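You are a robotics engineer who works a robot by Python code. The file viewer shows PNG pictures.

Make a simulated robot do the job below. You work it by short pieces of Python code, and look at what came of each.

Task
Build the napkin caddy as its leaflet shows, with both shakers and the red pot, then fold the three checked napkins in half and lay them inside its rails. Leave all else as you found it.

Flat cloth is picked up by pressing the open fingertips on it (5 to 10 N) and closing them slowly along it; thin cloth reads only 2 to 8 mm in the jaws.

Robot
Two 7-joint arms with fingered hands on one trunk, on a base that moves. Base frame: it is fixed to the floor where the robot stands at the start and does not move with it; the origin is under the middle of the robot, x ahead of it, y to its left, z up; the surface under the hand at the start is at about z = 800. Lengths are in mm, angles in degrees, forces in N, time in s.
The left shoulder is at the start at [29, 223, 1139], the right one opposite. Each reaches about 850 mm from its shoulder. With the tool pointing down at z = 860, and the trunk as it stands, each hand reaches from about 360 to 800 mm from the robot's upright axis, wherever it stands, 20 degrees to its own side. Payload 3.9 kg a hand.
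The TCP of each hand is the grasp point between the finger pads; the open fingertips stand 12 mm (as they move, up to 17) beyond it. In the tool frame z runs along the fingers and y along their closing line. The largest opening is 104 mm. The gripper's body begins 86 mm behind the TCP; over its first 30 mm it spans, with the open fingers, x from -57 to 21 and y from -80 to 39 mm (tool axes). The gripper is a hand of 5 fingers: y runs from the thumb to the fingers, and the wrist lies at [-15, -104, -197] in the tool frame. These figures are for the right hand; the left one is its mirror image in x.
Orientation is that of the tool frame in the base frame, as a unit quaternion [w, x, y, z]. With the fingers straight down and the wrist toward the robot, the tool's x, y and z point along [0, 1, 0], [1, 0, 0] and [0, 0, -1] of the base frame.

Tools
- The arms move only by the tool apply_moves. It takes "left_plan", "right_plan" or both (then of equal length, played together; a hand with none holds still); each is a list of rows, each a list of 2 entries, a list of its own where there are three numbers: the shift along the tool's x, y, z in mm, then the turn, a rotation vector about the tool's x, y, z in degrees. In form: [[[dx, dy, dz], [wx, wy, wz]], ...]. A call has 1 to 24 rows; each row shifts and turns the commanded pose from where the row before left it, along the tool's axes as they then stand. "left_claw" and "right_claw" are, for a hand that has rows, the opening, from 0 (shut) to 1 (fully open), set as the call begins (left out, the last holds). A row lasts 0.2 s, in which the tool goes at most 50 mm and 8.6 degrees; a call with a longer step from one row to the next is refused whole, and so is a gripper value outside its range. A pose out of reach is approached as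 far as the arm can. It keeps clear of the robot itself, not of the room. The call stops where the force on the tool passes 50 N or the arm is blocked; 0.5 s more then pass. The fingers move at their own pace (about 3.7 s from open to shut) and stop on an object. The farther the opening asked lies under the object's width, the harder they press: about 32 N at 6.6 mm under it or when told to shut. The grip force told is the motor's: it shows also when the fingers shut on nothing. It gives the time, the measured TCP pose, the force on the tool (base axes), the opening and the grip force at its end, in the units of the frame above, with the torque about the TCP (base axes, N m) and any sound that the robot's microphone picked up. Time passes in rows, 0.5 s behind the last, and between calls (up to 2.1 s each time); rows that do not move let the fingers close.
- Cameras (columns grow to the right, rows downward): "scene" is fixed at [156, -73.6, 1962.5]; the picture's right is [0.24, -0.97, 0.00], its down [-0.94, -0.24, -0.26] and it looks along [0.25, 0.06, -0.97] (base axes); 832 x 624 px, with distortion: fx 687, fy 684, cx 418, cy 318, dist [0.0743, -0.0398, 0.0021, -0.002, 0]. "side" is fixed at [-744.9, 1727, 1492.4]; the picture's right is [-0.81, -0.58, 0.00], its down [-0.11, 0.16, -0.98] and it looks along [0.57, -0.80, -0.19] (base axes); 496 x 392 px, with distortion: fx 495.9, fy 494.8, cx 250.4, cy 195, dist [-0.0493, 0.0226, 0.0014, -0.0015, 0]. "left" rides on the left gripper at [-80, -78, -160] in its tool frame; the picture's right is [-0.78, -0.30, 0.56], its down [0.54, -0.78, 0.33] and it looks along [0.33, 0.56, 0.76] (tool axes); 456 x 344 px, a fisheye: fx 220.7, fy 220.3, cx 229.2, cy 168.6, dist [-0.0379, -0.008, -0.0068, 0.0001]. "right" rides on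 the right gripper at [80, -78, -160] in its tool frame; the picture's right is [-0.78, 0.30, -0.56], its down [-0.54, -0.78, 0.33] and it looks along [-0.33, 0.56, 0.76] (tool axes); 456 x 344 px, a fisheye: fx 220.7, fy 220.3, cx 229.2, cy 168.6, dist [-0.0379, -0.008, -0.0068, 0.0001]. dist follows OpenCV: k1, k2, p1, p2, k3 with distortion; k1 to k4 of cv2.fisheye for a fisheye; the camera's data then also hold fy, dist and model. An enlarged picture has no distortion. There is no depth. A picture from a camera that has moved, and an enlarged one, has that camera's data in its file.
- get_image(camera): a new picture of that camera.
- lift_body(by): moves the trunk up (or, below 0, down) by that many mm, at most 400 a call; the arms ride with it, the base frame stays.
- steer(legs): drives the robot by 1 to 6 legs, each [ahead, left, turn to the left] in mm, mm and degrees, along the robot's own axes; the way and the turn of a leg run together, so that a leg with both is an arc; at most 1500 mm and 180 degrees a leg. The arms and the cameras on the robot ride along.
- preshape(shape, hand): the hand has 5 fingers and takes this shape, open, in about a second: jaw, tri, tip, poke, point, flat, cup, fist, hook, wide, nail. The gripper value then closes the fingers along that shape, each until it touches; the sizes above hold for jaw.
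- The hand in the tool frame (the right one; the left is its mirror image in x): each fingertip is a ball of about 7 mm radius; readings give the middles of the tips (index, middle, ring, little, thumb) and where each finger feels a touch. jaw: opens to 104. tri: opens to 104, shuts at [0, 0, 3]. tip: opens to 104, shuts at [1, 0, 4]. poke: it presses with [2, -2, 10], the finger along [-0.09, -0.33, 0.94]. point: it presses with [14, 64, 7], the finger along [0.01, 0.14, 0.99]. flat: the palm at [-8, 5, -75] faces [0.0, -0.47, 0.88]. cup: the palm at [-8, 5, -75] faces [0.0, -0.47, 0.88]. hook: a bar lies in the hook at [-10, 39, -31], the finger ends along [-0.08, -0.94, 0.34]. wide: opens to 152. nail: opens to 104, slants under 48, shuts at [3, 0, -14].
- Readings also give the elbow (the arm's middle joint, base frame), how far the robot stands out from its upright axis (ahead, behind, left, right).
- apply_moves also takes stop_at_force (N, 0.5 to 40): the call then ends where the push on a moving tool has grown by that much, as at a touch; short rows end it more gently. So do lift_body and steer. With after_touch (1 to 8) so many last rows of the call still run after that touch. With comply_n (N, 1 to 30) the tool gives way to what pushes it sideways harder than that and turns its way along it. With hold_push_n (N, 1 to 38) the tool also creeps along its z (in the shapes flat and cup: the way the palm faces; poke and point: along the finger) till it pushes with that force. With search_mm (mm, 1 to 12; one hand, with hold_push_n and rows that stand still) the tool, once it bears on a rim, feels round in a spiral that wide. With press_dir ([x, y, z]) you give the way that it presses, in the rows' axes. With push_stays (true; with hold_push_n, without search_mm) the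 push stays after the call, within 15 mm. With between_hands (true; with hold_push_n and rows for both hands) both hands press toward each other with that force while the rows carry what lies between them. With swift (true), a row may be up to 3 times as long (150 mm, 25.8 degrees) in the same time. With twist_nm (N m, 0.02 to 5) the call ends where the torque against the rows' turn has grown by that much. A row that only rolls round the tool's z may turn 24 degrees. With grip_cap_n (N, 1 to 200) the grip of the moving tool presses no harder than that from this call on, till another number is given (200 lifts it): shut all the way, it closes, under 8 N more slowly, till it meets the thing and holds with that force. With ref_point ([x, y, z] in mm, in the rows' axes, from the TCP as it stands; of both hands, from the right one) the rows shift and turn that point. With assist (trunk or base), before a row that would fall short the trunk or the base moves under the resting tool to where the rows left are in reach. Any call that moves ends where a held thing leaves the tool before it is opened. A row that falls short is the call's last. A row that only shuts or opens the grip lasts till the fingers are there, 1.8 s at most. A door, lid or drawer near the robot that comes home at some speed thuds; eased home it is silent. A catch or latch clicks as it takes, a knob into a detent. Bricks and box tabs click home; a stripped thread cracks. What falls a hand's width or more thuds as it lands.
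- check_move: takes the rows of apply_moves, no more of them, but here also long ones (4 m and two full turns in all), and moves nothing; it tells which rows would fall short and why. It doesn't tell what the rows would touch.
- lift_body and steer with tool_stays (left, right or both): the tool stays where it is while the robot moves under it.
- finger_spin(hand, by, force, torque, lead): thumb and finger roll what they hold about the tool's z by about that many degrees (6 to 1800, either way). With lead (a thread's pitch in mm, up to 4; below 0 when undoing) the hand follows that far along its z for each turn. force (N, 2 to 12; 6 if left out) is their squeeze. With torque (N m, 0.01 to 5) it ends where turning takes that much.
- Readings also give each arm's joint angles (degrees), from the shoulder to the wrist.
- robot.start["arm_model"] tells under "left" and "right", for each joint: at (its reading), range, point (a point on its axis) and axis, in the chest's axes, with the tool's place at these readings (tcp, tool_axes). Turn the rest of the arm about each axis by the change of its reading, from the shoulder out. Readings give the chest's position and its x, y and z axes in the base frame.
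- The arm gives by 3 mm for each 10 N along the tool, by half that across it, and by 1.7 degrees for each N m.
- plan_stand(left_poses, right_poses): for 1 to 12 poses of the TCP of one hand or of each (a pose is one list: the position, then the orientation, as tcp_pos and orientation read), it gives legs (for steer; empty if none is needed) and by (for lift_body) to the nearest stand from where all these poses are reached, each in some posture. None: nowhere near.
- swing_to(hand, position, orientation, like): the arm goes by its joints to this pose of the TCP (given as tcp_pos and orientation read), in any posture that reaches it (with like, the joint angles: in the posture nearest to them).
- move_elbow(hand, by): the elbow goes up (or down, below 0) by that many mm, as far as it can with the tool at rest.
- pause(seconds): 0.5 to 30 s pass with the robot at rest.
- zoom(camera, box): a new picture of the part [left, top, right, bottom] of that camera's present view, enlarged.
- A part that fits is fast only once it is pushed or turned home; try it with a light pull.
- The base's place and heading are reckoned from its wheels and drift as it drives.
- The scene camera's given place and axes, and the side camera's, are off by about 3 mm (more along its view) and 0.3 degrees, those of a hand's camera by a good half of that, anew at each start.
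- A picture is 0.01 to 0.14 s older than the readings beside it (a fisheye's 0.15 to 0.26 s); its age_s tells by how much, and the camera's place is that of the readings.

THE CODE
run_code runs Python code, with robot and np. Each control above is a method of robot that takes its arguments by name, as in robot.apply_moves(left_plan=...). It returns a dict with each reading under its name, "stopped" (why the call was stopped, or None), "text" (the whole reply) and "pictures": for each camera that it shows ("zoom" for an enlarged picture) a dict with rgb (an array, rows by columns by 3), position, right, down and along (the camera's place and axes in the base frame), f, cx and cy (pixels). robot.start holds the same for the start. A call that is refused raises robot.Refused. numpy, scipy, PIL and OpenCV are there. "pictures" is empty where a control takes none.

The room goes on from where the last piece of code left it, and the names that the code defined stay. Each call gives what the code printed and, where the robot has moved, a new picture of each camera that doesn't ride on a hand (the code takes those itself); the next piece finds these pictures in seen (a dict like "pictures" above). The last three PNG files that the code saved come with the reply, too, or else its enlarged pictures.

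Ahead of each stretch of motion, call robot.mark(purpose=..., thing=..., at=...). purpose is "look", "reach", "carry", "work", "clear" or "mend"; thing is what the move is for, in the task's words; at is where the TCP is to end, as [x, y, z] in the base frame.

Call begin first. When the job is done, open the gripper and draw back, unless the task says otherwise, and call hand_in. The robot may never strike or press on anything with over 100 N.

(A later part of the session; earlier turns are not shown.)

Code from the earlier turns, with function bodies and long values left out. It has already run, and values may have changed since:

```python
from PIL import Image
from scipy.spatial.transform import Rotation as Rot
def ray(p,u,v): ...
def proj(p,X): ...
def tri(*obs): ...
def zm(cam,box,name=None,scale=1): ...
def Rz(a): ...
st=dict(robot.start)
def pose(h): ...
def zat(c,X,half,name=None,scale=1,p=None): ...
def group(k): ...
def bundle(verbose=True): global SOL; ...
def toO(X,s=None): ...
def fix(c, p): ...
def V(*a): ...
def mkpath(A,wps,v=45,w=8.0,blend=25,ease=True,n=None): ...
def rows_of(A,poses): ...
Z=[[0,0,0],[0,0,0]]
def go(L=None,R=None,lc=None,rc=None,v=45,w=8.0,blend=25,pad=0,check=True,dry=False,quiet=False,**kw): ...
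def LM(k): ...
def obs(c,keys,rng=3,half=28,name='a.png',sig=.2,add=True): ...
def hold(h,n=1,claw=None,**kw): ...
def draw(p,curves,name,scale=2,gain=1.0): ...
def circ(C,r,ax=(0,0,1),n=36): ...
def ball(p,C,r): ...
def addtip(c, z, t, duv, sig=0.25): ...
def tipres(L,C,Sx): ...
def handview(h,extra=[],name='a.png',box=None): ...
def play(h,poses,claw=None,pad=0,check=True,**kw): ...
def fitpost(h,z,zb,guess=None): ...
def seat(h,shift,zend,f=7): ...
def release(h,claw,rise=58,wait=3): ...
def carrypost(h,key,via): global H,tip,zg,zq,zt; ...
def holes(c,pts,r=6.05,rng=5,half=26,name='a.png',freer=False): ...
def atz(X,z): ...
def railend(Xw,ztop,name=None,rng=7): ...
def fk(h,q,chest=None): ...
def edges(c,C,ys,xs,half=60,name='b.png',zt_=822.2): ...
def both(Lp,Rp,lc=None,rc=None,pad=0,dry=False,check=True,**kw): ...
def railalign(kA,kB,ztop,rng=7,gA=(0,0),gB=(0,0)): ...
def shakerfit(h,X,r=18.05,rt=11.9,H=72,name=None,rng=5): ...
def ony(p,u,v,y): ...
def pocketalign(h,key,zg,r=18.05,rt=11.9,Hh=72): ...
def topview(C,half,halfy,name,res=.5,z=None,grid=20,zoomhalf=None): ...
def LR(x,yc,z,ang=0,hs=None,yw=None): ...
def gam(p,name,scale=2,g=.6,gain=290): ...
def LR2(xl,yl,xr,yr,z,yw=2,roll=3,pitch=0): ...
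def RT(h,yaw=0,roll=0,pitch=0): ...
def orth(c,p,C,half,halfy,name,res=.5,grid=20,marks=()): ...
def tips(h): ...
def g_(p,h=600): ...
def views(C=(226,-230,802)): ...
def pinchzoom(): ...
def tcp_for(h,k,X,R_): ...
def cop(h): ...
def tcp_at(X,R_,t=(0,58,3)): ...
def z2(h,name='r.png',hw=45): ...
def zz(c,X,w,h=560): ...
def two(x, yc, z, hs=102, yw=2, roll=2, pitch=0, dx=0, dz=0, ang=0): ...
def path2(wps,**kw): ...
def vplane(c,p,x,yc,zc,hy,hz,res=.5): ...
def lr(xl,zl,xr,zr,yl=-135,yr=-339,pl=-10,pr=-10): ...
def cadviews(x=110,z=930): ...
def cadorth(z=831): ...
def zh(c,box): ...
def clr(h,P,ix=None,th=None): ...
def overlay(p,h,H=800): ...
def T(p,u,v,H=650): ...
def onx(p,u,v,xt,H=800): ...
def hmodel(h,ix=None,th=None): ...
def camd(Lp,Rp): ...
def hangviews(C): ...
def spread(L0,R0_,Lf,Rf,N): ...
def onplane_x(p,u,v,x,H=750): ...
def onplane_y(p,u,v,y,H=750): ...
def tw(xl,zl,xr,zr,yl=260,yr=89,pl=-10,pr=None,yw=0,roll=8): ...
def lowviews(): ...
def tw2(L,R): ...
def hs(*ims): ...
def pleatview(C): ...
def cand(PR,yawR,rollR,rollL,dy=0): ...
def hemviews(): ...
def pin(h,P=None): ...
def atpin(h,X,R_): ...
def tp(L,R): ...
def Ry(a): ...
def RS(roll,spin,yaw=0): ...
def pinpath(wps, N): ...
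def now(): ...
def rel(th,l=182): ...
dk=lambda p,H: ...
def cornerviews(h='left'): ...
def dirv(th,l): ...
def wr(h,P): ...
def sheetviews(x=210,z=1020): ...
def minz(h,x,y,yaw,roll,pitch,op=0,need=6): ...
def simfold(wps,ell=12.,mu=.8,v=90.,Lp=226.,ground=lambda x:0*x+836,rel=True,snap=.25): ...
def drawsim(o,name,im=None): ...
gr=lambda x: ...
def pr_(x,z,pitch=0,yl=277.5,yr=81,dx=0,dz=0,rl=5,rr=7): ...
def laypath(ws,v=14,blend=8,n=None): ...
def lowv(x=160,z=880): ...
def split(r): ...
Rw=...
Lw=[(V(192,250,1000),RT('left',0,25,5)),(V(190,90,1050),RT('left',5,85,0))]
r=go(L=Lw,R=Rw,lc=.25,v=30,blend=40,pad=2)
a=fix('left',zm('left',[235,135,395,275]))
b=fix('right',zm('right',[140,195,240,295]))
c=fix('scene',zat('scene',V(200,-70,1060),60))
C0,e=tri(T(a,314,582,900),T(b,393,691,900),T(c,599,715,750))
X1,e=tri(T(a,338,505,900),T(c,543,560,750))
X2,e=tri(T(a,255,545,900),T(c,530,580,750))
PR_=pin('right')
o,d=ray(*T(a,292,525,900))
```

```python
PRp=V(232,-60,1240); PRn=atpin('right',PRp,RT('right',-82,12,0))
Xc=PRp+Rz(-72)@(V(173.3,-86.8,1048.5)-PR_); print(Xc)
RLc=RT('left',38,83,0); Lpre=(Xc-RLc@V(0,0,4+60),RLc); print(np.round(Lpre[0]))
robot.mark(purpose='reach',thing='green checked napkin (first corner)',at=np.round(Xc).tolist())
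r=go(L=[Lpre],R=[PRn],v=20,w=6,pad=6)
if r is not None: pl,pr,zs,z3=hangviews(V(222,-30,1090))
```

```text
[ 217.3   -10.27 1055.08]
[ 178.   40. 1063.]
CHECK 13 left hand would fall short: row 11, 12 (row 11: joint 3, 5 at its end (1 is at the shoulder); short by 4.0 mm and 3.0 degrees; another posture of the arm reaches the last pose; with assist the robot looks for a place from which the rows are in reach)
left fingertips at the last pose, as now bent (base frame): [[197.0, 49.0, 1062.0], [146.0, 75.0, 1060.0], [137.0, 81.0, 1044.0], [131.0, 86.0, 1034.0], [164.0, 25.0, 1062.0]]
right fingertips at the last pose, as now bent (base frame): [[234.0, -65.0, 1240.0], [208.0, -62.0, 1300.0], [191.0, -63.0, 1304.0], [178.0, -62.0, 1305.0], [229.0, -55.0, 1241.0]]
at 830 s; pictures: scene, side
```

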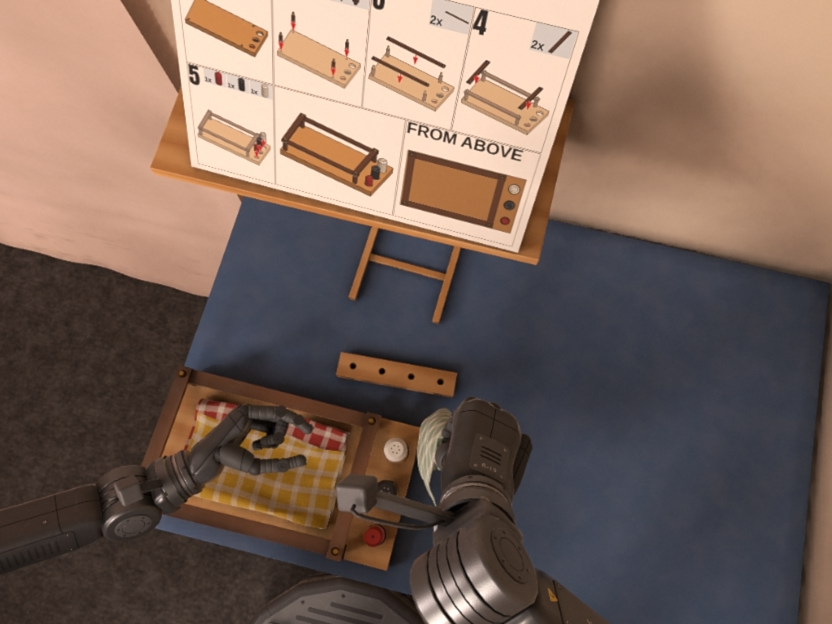

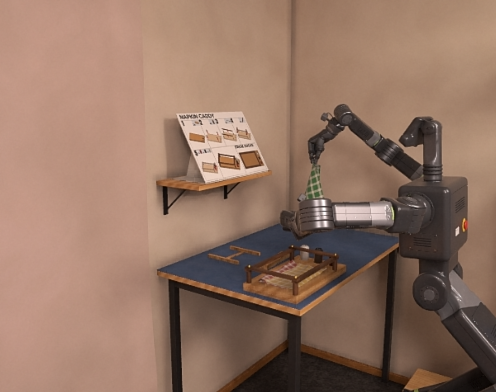

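```python
def chk(L=None,R=None,v=20,w=6):
    a={}
    if L is not None:a['left_plan']=rows_of(pose('left'),mkpath(pose('left'),L,v,w,20))
    if R is not None:a['right_plan']=rows_of(pose('right'),mkpath(pose('right'),R,v,w,20))
    n=max(len(x) for x in a.values())
    for k in a:a[k]+= [Z]*(n-len(a[k]))
    t=robot.check_move(**a)['text'];return n,t.split('\nleft fingertips')[0].split('\nright fingertips')[0][:230]
for via,yw,ro in[(None,38,70),(None,38,62),(None,30,75),((10,62),38,80),((10,62),38,72),((20,65),38,83),(None,25,83)]:
    RL_=RT('left',yw,ro,0);Lp_=(Xc-RL_@V(0,0,64),RL_);Lg_=(Xc-RL_@V(0,0,4),RL_)
    w=[Lp_,Lg_] if via is None else [(V(186,70,1075),RT('left',*via,0)),Lp_,Lg_]
    print(via,yw,ro,chk(L=w))
```

```text
None 38 70 (11, 'left hand would fall short: row 5, 6, 7, 8, 10 (row 5: joint 3, 5 at its end (1 is at the shoulder); short by 8.0 mm and 5.0 degrees; another posture of the arm reaches the last pose; with assist the robot looks for a place from w')
None 38 62 (11, 'left hand would fall short: row 4, 5, 6, 7, 8 (row 4: joint 3, 5 at its end (1 is at the shoulder); short by 3.0 mm and 2.0 degrees; another posture of the arm reaches the last pose; with assist the robot looks for a place from wh')
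None 30 75 (9, 'left hand would fall short: row 5, 6, 8 (row 5: joint 3, 5 at its end (1 is at the shoulder); short by 11.0 mm and 5.0 degrees; another posture of the arm reaches the last pose; with assist the robot looks for a place from which t')
(10, 62) 38 80 (14, 'left hand would fall short: row 5, 7, 9, 10, 11, 13 (row 5: joint 3, 5 at its end (1 is at the shoulder); short by 4.0 mm and 3.0 degrees; another posture of the arm reaches the last pose; with assist the robot looks for a place f')
(10, 62) 38 72 (13, 'left hand would fall short: row 5, 6, 7, 8, 9, 11 (row 5: joint 3, 5 at its end (1 is at the shoulder); short by 6.0 mm and 4.0 degrees; another posture of the arm reaches the last pose; with assist the robot looks for a place fro')
(20, 65) 38 83 (13, 'left hand would fall short: row 5, 9, 10, 11, 12, 13 (row 5: joint 3, 5 at its end (1 is at the shoulder); short by 6.0 mm and 5.0 degrees; another posture of the arm reaches the last pose; with assist the robot looks for a place ')
None 25 83 (8, 'left hand would fall short: row 7, 8 (row 7: joint 3, 5 at its end (1 is at the shoulder); short by 8.0 mm and 0.0 degrees; another posture of the arm reaches the last pose; with assist the robot looks for a place from which the r')
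at 830 s; pictures: scene, side
```

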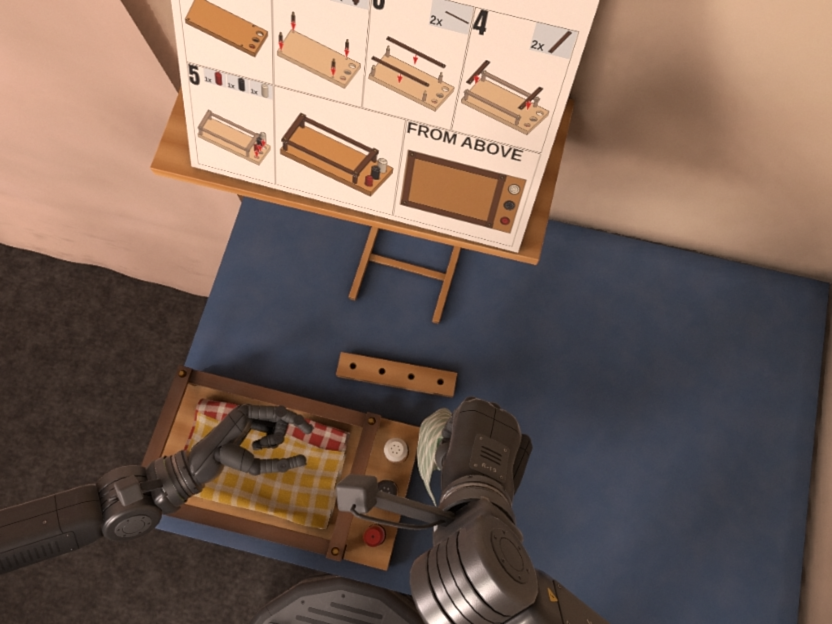

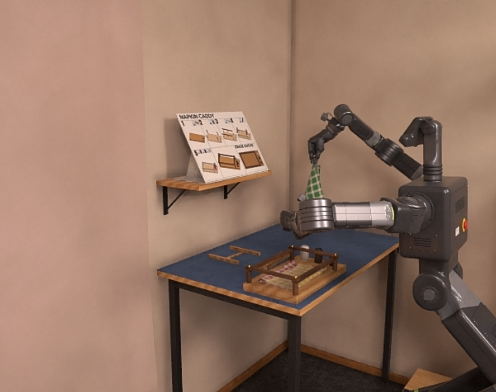

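```python
AM=robot.start['arm_model']
def fk(h,q):
    m=AM[h];Rm=np.eye(3);t=np.zeros(3);pts=[]
    for i in range(7):
        p=Rm@np.array(m['point'][i])+t;ax=Rm@np.array(m['axis'][i]);pts.append(p)
        Q=Rot.from_rotvec(ax/np.linalg.norm(ax)*np.radians(q[i]-m['at'][i])).as_matrix();Rm=Q@Rm;t=Q@(t-p)+p
    C=np.array(st['chest position']);CA=np.array(st['chest axes']).T
    return C+CA@(Rm@np.array(m['tcp'])+t),CA@Rm@np.array(m['tool_axes']).T,[C+CA@p for p in pts]
q0=np.array(st['left_joint angles']);p_,R_,pts=fk('left',q0);print(p_,pose('left')[0],pts[3],st['left_elbow'],np.degrees(Rot.from_matrix(R_.T@pose('left')[1]).magnitude()))
from scipy.optimize import least_squares
def ik(h,P,qs,wq=.02):
    lo,hi=np.array(AM[h]['range']).T
    def f(q):
        p,Rm,_=fk(h,q);return np.r_[p-P[0],200*Rot.from_matrix(P[1].T@Rm).as_rotvec(),wq*(q-qs)]
    s_=least_squares(f,np.clip(qs,lo+1,hi-1),bounds=(lo,hi));return s_.x,np.linalg.norm(s_.fun[:6])
for qs in([12,33,-22,121,32,-13,100],[60,40,-60,120,10,-40,150],[45,32,-47,110,20,-40,120],q0):
    for P in(Lpre,(Xc-RLc@V(0,0,4),RLc)):
        q,e=ik('left',P,np.array(qs,float));print(np.round(q),round(e,1),np.round(fk('left',q)[2][3]))
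```

```text
[ 189.01   91.32 1052.46] [ 189.7   90.3 1051.5] [-104.92  502.64 1164.7 ] [-106.0, 501.0, 1165.0] 0.07434679934655906
[ 21.   7. -27. 136.  -8. -67. 103.] 0.0 [-161.  253.  830.]
[ 24.  -1. -30. 125. -14. -62. 102.] 0.0 [-145.  206.  835.]
[ 53.  38. -62. 136. -10. -74. 151.] 0.0 [-67. 412. 965.]
[ 56.  28. -64. 125. -12. -73. 150.] 0.0 [-38. 364. 958.]
[ 35.  25. -42. 136. -10. -71. 129.] 0.0 [-110.  353.  883.]
[ 39.  17. -46. 125. -14. -68. 129.] 0.0 [-84. 307. 883.]
[ 43.  32. -54. 136. 164.  72. -37.] 10.2 [-90. 385. 919.]
[ 34.  12. -42. 125. 164.  67. -57.] 3.2 [-101.  281.  864.]
at 830 s; pictures: none, as the robot has not moved
```

```python
qt,e=ik('left',Lpre,np.array([50,36,-58,136,-10,-74,146.]));print(qt.round(),e)
for u in np.linspace(0,1,9):
    q=q0+(qt-q0)*u;p_,R_,pts=fk('left',q);print(round(u,2),p_.round(),'elbow',pts[3].round(),'wrist',pts[5].round(),clr('left',(p_,R_))[0][0])
print(chk(R=[PRn]))
```

```text
[ 49.  36. -58. 136. -10. -74. 147.] 0.0002440122390454461
0.0 [ 189.   91. 1052.] elbow [-105.  503. 1165.] wrist [  68.  279. 1055.] ('far', (np.float64(126.3), 59))
0.12 [ 134.   36. 1023.] elbow [ -87.  492. 1147.] wrist [  60.  245. 1051.] ('rs', (np.float64(99.1), 55))
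0.25 [ 91.   2. 993.] elbow [ -72.  481. 1125.] wrist [  50.  214. 1049.] ('rs', (np.float64(64.1), 55))
0.38 [ 67. -19. 968.] elbow [ -61.  469. 1100.] wrist [  37.  187. 1049.] ('rs', (np.float64(43.9), 55))
0.5 [ 66. -33. 955.] elbow [ -54.  457. 1072.] wrist [  24.  165. 1051.] ('rs', (np.float64(36.5), 55))
0.62 [ 84. -40. 959.] elbow [ -51.  444. 1042.] wrist [  10.  148. 1055.] ('rs', (np.float64(43.0), 55))
0.75 [115. -36. 981.] elbow [ -54.  431. 1011.] wrist [  -4.  136. 1061.] ('rs', (np.float64(63.3), 55))
0.88 [ 150.  -12. 1019.] elbow [-62. 418. 980.] wrist [ -15.  131. 1067.] ('rs', (np.float64(93.8), 55))
1.0 [ 178.   40. 1063.] elbow [-75. 404. 949.] wrist [ -26.  131. 1072.] ('rs', (np.float64(135.1), 55))
(13, 'every row is in reach')
at 830 s; pictures: scene, side
```

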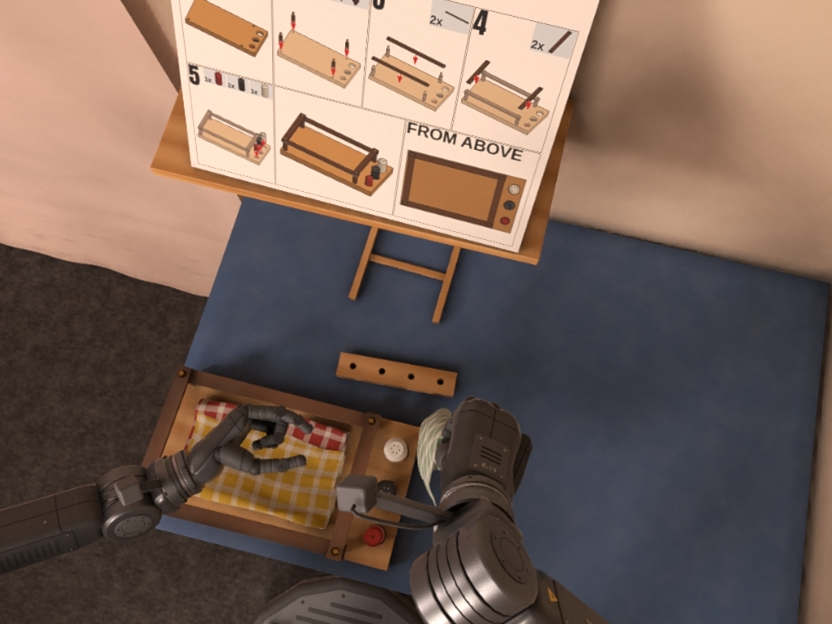

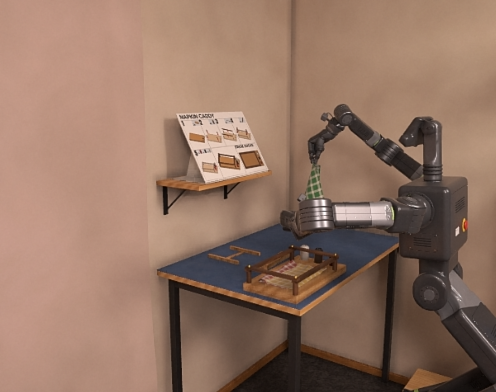

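```python
for via,yw,ro in[((0,50),38,70),((-5,55),38,72),((0,45),38,62),((-10,60),38,75),((-5,65),35,70),((-5,45),38,75)]:
    RL_=RT('left',yw,ro,0);Lp_=(Xc-RL_@V(0,0,64),RL_);Lg_=(Xc-RL_@V(0,0,4),RL_)
    w=[(V(186,80,1070),RT('left',*via,0)),Lp_,Lg_]
    print(via,yw,ro,chk(L=w))
```

```text
(0, 50) 38 70 (18, 'left hand would fall short: row 7, 8, 9, 10, 11, 12, 13, 14 (row 7: joint 3, 5 at its end (1 is at the shoulder); short by 4.0 mm and 4.0 degrees; another posture of the arm reaches the last pose; with assist the robot looks for a')
(-5, 55) 38 72 (17, 'left hand would fall short: row 9, 10, 11, 12, 13, 16 (row 9: joint 3, 5 at its end (1 is at the shoulder); short by 4.0 mm and 3.0 degrees; another posture of the arm reaches the last pose; with assist the robot looks for a place')
(0, 45) 38 62 (18, 'left hand would fall short: row 7, 8, 9, 10, 11, 12, 13, 14 (row 7: joint 3, 5 at its end (1 is at the shoulder); short by 3.0 mm and 5.0 degrees; another posture of the arm reaches the last pose; with assist the robot looks for a')
(-10, 60) 38 75 (18, 'every row is in reach')
(-5, 65) 35 70 (15, 'every row is in reach')
(-5, 45) 38 75 (20, 'left hand would fall short: row 9 (row 9: joint 3 at its end (1 is at the shoulder); short by 4.0 mm and 5.0 degrees; another posture of the arm reaches the last pose; with assist the robot looks for a place from which the rows ar')
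at 830 s; pictures: scene, side
```

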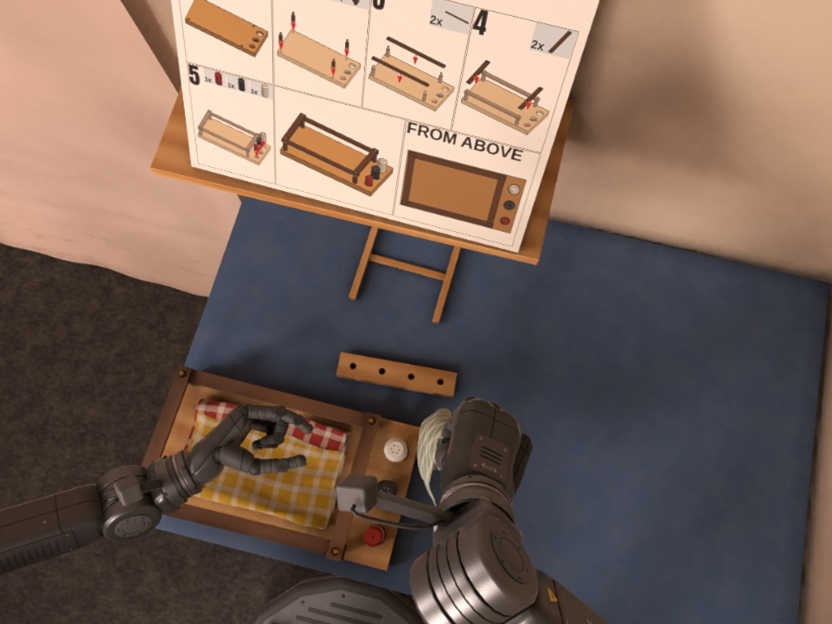

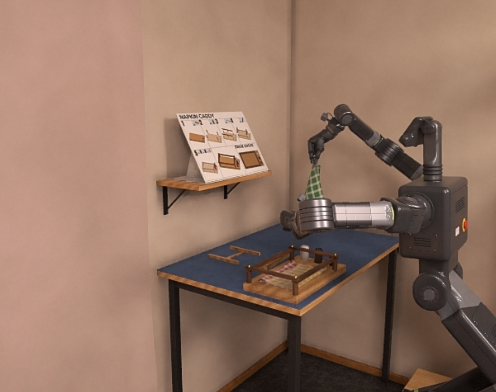

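```python
RLc=RT('left',38,76,0); Lpre=(Xc-RLc@V(0,0,64),RLc)
robot.mark(purpose='reach',thing='green checked napkin (first corner)',at=np.round(Xc).tolist())
r=go(L=[(V(186,80,1070),RT('left',-10,60,0)),Lpre],R=[PRn],v=20,w=6,blend=20,pad=5)
if r is not None: pl,pr,zs,z3=hangviews(V(222,-30,1090))
```

```text
left pos [179.2, 38.7, 1070.9] F [0.1, -0.3, 0.3] T [0.04, 0.05, 0.07] open 27.3 grip 0.0 q [70.0, 40.2, -72.1, 136.8, 2.7, -80.8, 154.9] elbow [-36.0, 422.0, 1034.0]
right pos [229.2, -61.0, 1244.5] F [-0.4, 0.2, -0.5] T [0.0, -0.06, 0.03] open 0.0 grip 7.6 q [139.9, -2.5, -113.4, 53.1, 102.5, -115.2, 125.2] elbow [-38.0, -189.0, 1364.0]
t 834.5 stopped None base [-302.7, 1.6, 0.8] chest [-311.4, -0.4, 1137.5]
  > left joints allow a turn about the tool's z of: [220.0, -70.0]
  > right joints allow a turn about the tool's z of: [10.0, -210.0]
at 838 s; pictures: scene, side, l.png, r.png
```

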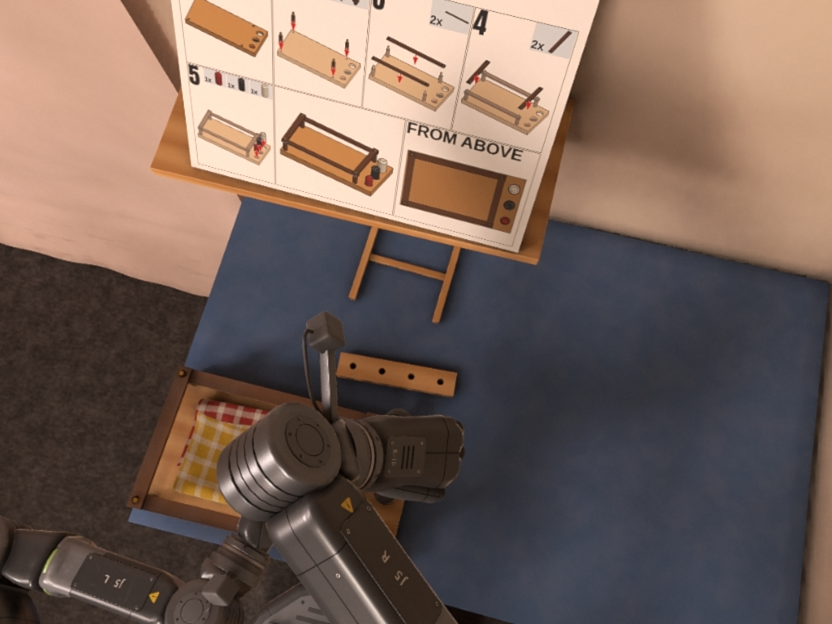

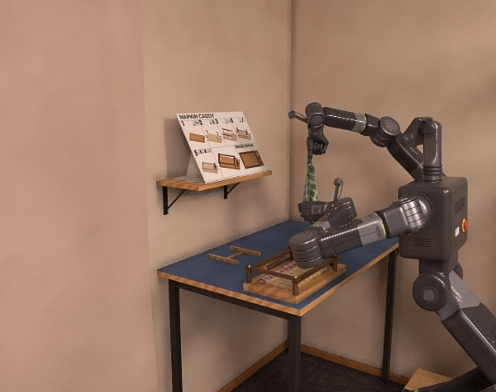

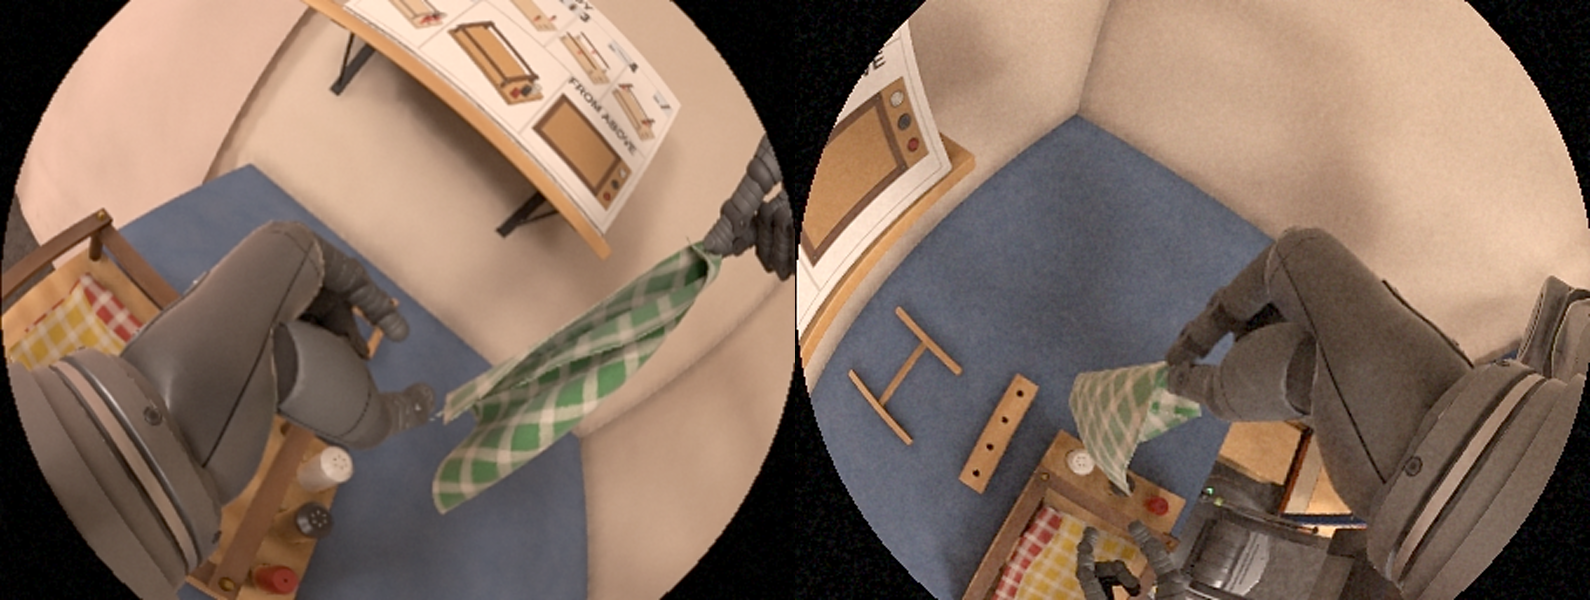

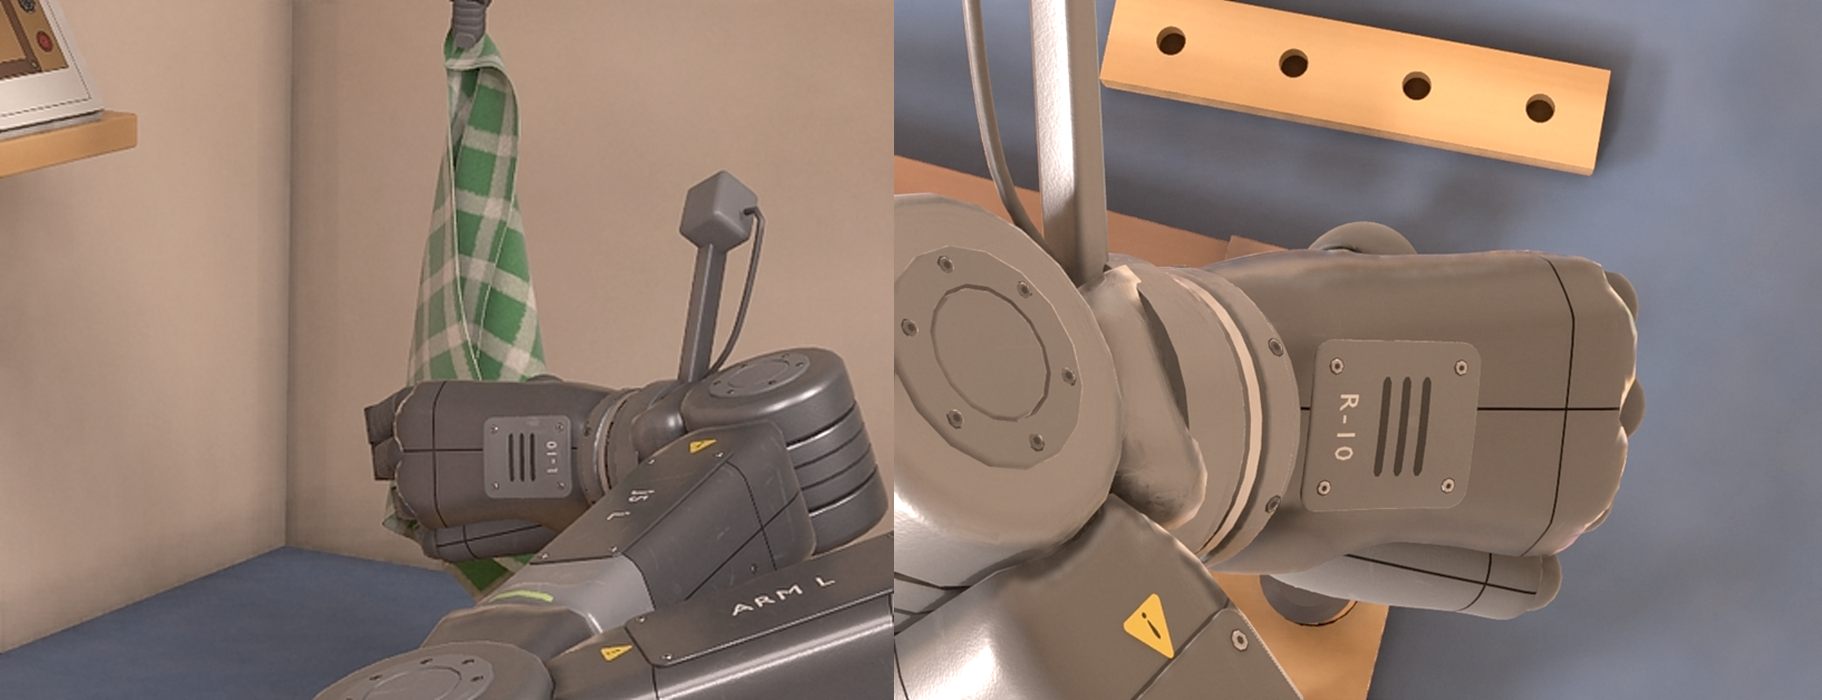

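```python
a=fix('left',zm('left',[220,165,330,275])); b=fix('right',zm('right',[140,225,230,315]))
hs(g_(a,900),g_(b,900)).save('l.png')
ti,_,tt=tips('left')
for nm,p,H in(('left',a,900),('right',b,900)):
    k=H/p['rgb'].shape[0]; print(nm,np.round(proj(p,[ti,tt,Xc])*k))
```

```text
left [[ 67. 169.]
 [155. 445.]
 [304. 366.]]
right [[360. 709.]
 [573. 655.]
 [435. 354.]]
at 838 s; pictures: l.png
```

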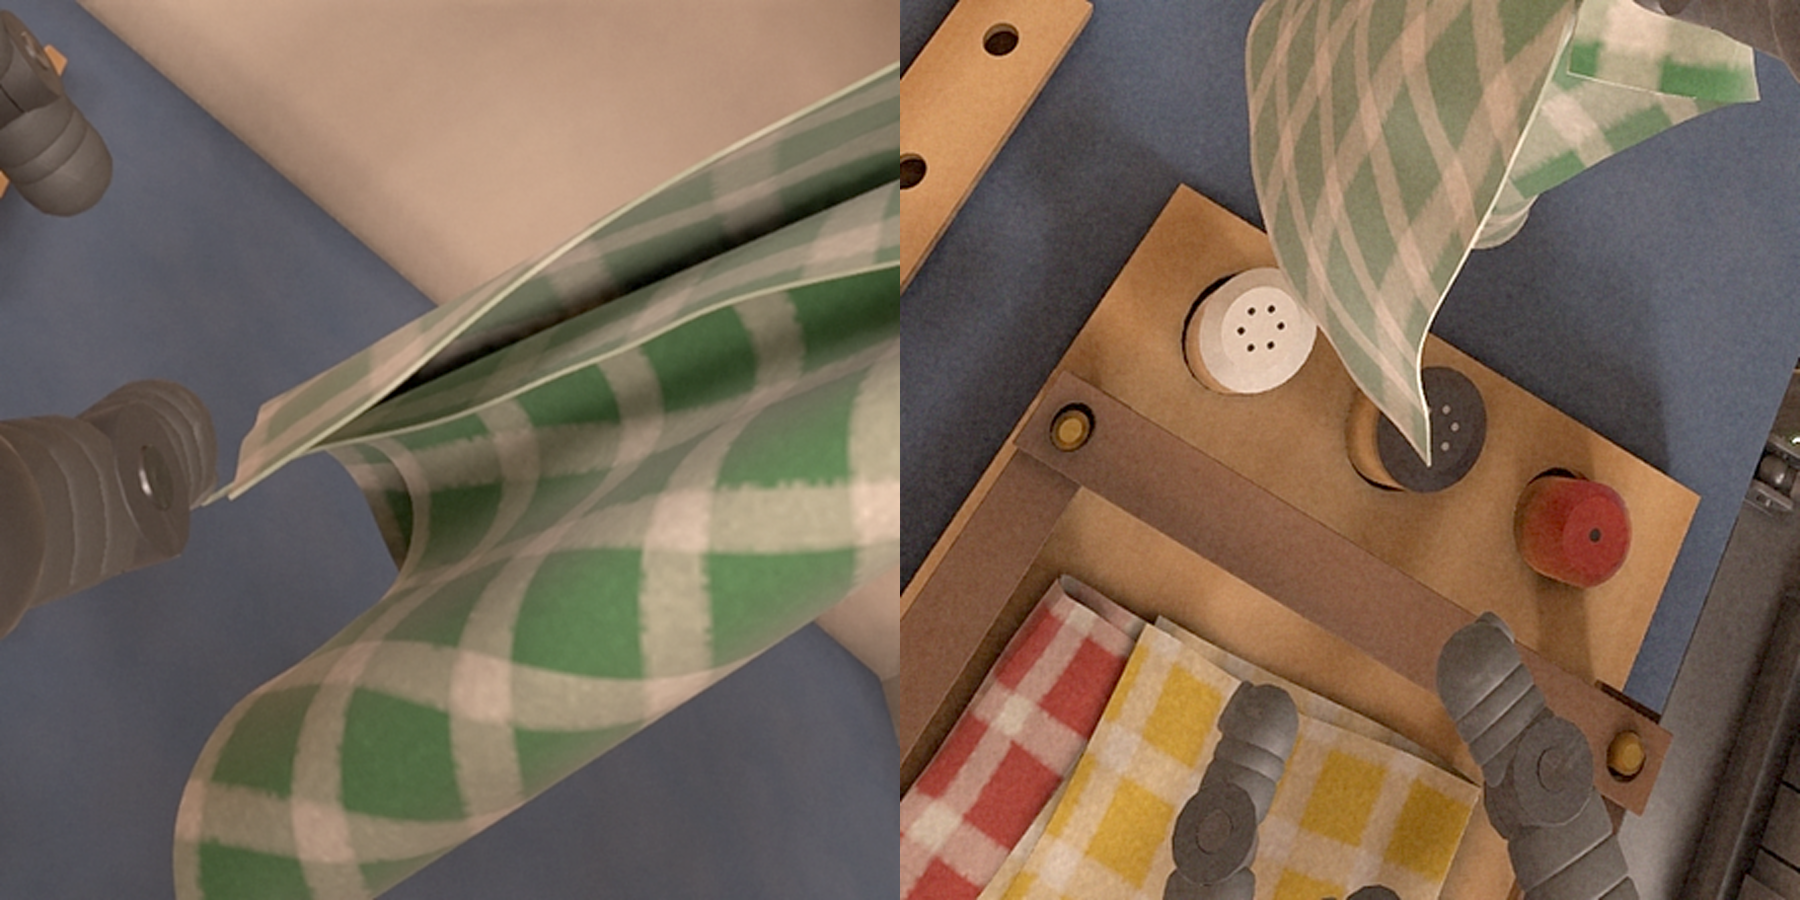

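```python
C0,e=tri(T(a,232,497,900),T(b,528,466,900));print('corner',C0,e)
print('pred corner',PRp+Rz(-72)@(V(155.4,-99.9,1042.3)-PR_))
o,d=ray(*T(b,490,385,900))
for z in(1062,1058,1055,1052):
    X=o+d*(z-o[2])/d[2];print(X.round(1),np.round(proj(a,X)[0]*900/456),round(np.linalg.norm(X-C0),1))
print('edge',tri(T(a,440,350,900),T(b,518,362,900)))
```

```text
corner [ 186.1   -2.1 1051.4] [0.7, 0.7]
pred corner [ 199.31    2.71 1048.88]
[ 204.3  -10.1 1062. ] [328. 403.] 22.5
[ 203.6  -10.5 1058. ] [311. 419.] 20.5
[ 203.1  -10.7 1055. ] [298. 431.] 19.4
[ 202.6  -11.  1052. ] [286. 443.] 18.8
edge (array([ 204.9,  -14.1, 1081.7]), [0.6, 0.6])
at 838 s; pictures: none, as the robot has not moved
```

```python
Xc=V(208,-12.3,1058.5); RLc=RT('left',45,77,0); PLc=Xc-RLc@V(0,0,4)
r=go(L=[(PLc+V(-31,19,5),RT('left',43,77,0)),(PLc,RLc)],v=11,blend=8,pad=4)
if r is not None: a,s,b,c=cornerviews('left')
```

```text
left pos [205.4, -10.2, 1059.1] F [0.1, -0.4, 0.3] T [0.03, 0.07, 0.1] open 27.3 grip 0.0 q [63.5, 23.3, -69.3, 126.8, -8.2, -90.7, 150.1] elbow [-8.0, 338.0, 984.0]
t 840.7 stopped None base [-302.7, 1.6, 0.8] chest [-311.1, -0.9, 1137.2]
  > left joints allow a turn about the tool's z of: [240.0, -70.0]
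closing line [[422.0, 443.0], [398.0, 368.0], [375.0, 297.0], [354.0, 230.0], [334.0, 167.0]]
at 842 s; pictures: scene, side, l.png, r.png
```

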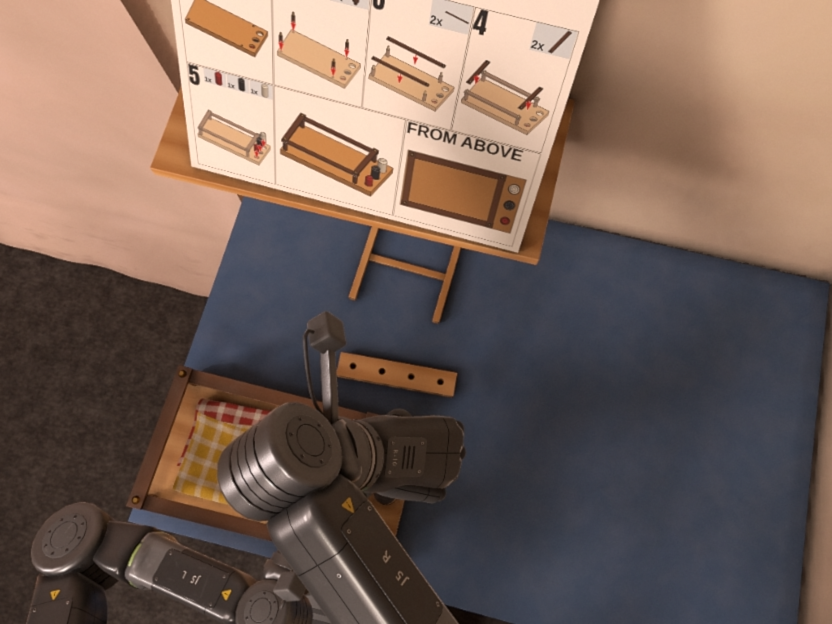

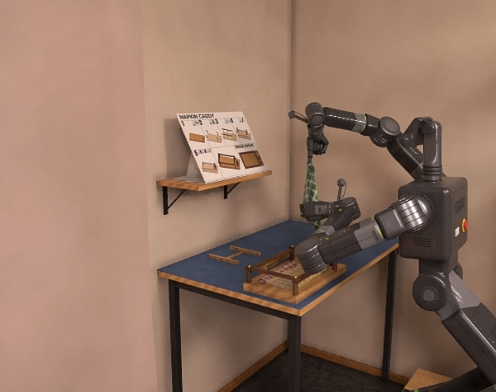

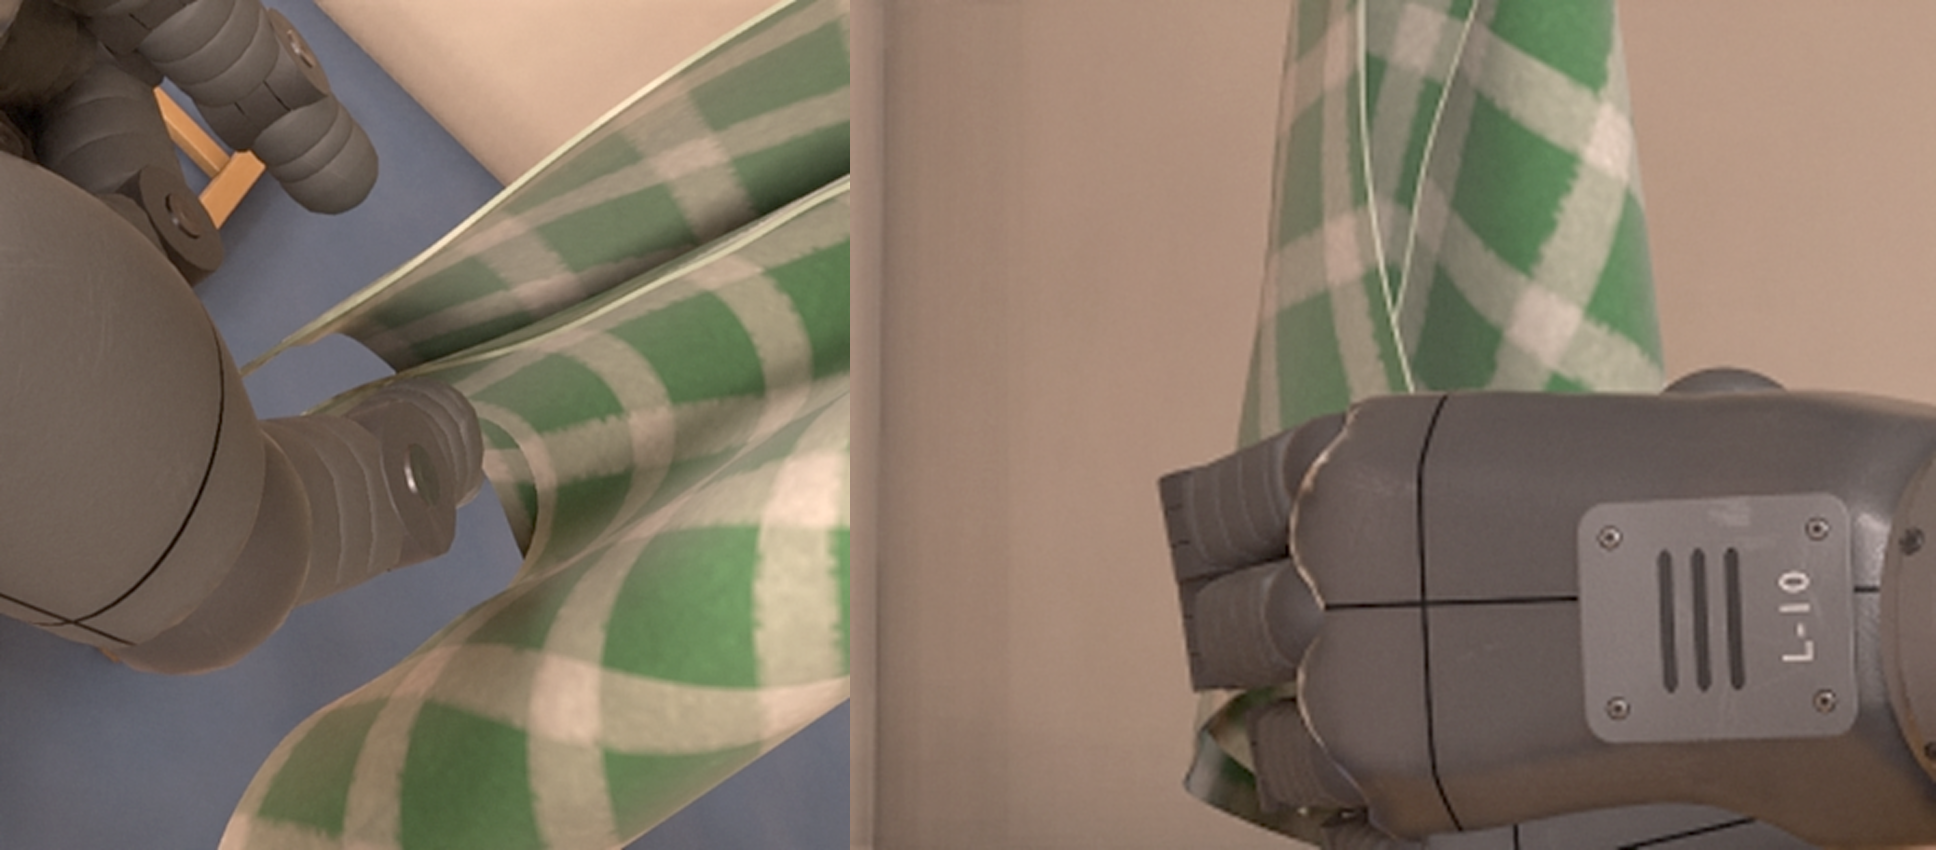

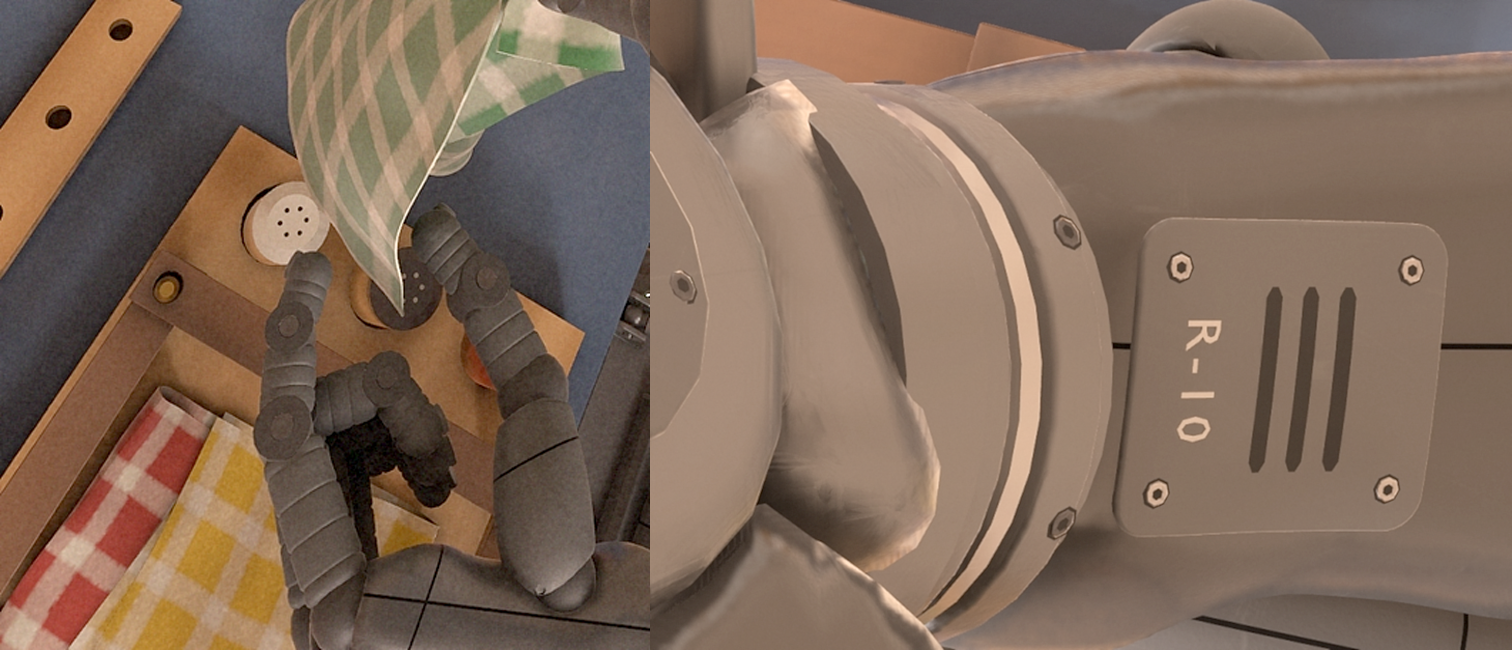

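```python
robot.mark(purpose='reach',thing='green napkin, first corner',at=[205,-10,1059])
r=hold('left',5,claw=0,grip_cap_n=8)
print(r['text'][:1200] if isinstance(r,dict) else r)
a,s,b,c=cornerviews('left')
hs(a,s).save('a.png'); hs(b,c).save('b.png')
```

```text
left pos [205.2, -10.2, 1059.1] F [0.2, -0.4, 0.4] T [0.03, 0.06, 0.08] open 0.0 grip 8.1 q [63.5, 23.3, -69.3, 126.8, -8.2, -90.7, 150.1] elbow [-8.0, 338.0, 984.0]
t 844.9 stopped None base [-302.7, 1.6, 0.8] chest [-311.1, -0.9, 1137.2]
  > left joints allow a turn about the tool's z of: [240.0, -70.0]
[[-3.5, 5.1, 4.4], [9.0, -1.7, -59.0], [24.9, -5.2, -65.3], [37.1, -4.9, -69.4], [2.7, -5.0, 3.7]]
time: 844.9
left_tcp_pos: [205.2, -10.2, 1059.1]
left_orientation: [0.574, 0.299, 0.724, -0.239]
left_wrist_force: [0.2, -0.4, 0.4]
left_mean force: [0.04, -0.47, 0.45]
left_wrist_torque: [0.03, 0.06, 0.08]
left_opening: 0.0
left_gripper_force: 8.1
left_shape: tip
left_fingertips: [[-3.5, 5.1, 4.4], [9.0, -1.7, -59.0], [24.9, -5.2, -65.3], [37.1, -4.9, -69.4], [2.7, -5.0, 3.7]]
left_joint angles: [63.5, 23.3, -69.3, 126.8, -8.2, -90.7, 150.1]
left_elbow: [-8.0, 338.0, 984.0]
right_tcp_pos: [229.2, -61.3, 1244.6]
right_orientation: [-0.009, 0.992, 0.07, 0.108]
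right_wrist_force: [-0.4, 0.1, -0.6]
right_mean force: [-0.3, 0.11, -0.58]
right_wrist_torque: [0.03, -0.06, 0.04]
right_opening: 0.0
right_gripper_force: 7.7
right_shape: tip
right_fingertips: [[2.5, 5.8, 5.7], [-9.3, -1.9, -58.8], [-25.1, -4.0, -66.8], [-37.7, -6.1, -69.8], [-1.9, -5.8, 3.9]]
right_joint angles: [139.9, -2.5, -113.3, 53.0, 102.5, -115.2, 125.2]
right_elbow: [-38.0, -189.0, 1364.0]
left joints allow a turn about the tool's z of: [240.0, -70.0]
trunk travel left (down, up): [-253.0, 139.0]
robot x, y, heading: [-302.7, 1.6, 0.8]
stands out: [540.0, 390.0, 400.0, 280.0]
chest position: [-311.1, -0.9, 1137.2]
ch
closing line [[369.0, 336.0], [373.0, 313.0], [377.0, 291.0], [381.0, 269.0], [385.0, 247.0]]
Traceback (most recent call last):
  File "code307", line 5, in <module>
    hs(a,s).save('a.png'); hs(b,c).save('b.png')
    ~~^^^^^
  File "code214", line 2, in hs
    H=max(i.shape[0] for i in ims);return Image.fromarray(np.hstack([np.pad(i,((0,H-i.shape[0]),(0,0),(0,0))) for i in ims]))
  File "code214", line 2, in <genexpr>
    H=max(i.shape[0] for i in ims);return Image.fromarray(np.hstack([np.pad(i,((0,H-i.shape[0]),(0,0),(0,0))) for i in ims]))
          ^^^^^^^
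AttributeError: 'dict' object has no attribute 'shape'
at 848 s; pictures: scene, side, l.png, r.png
```

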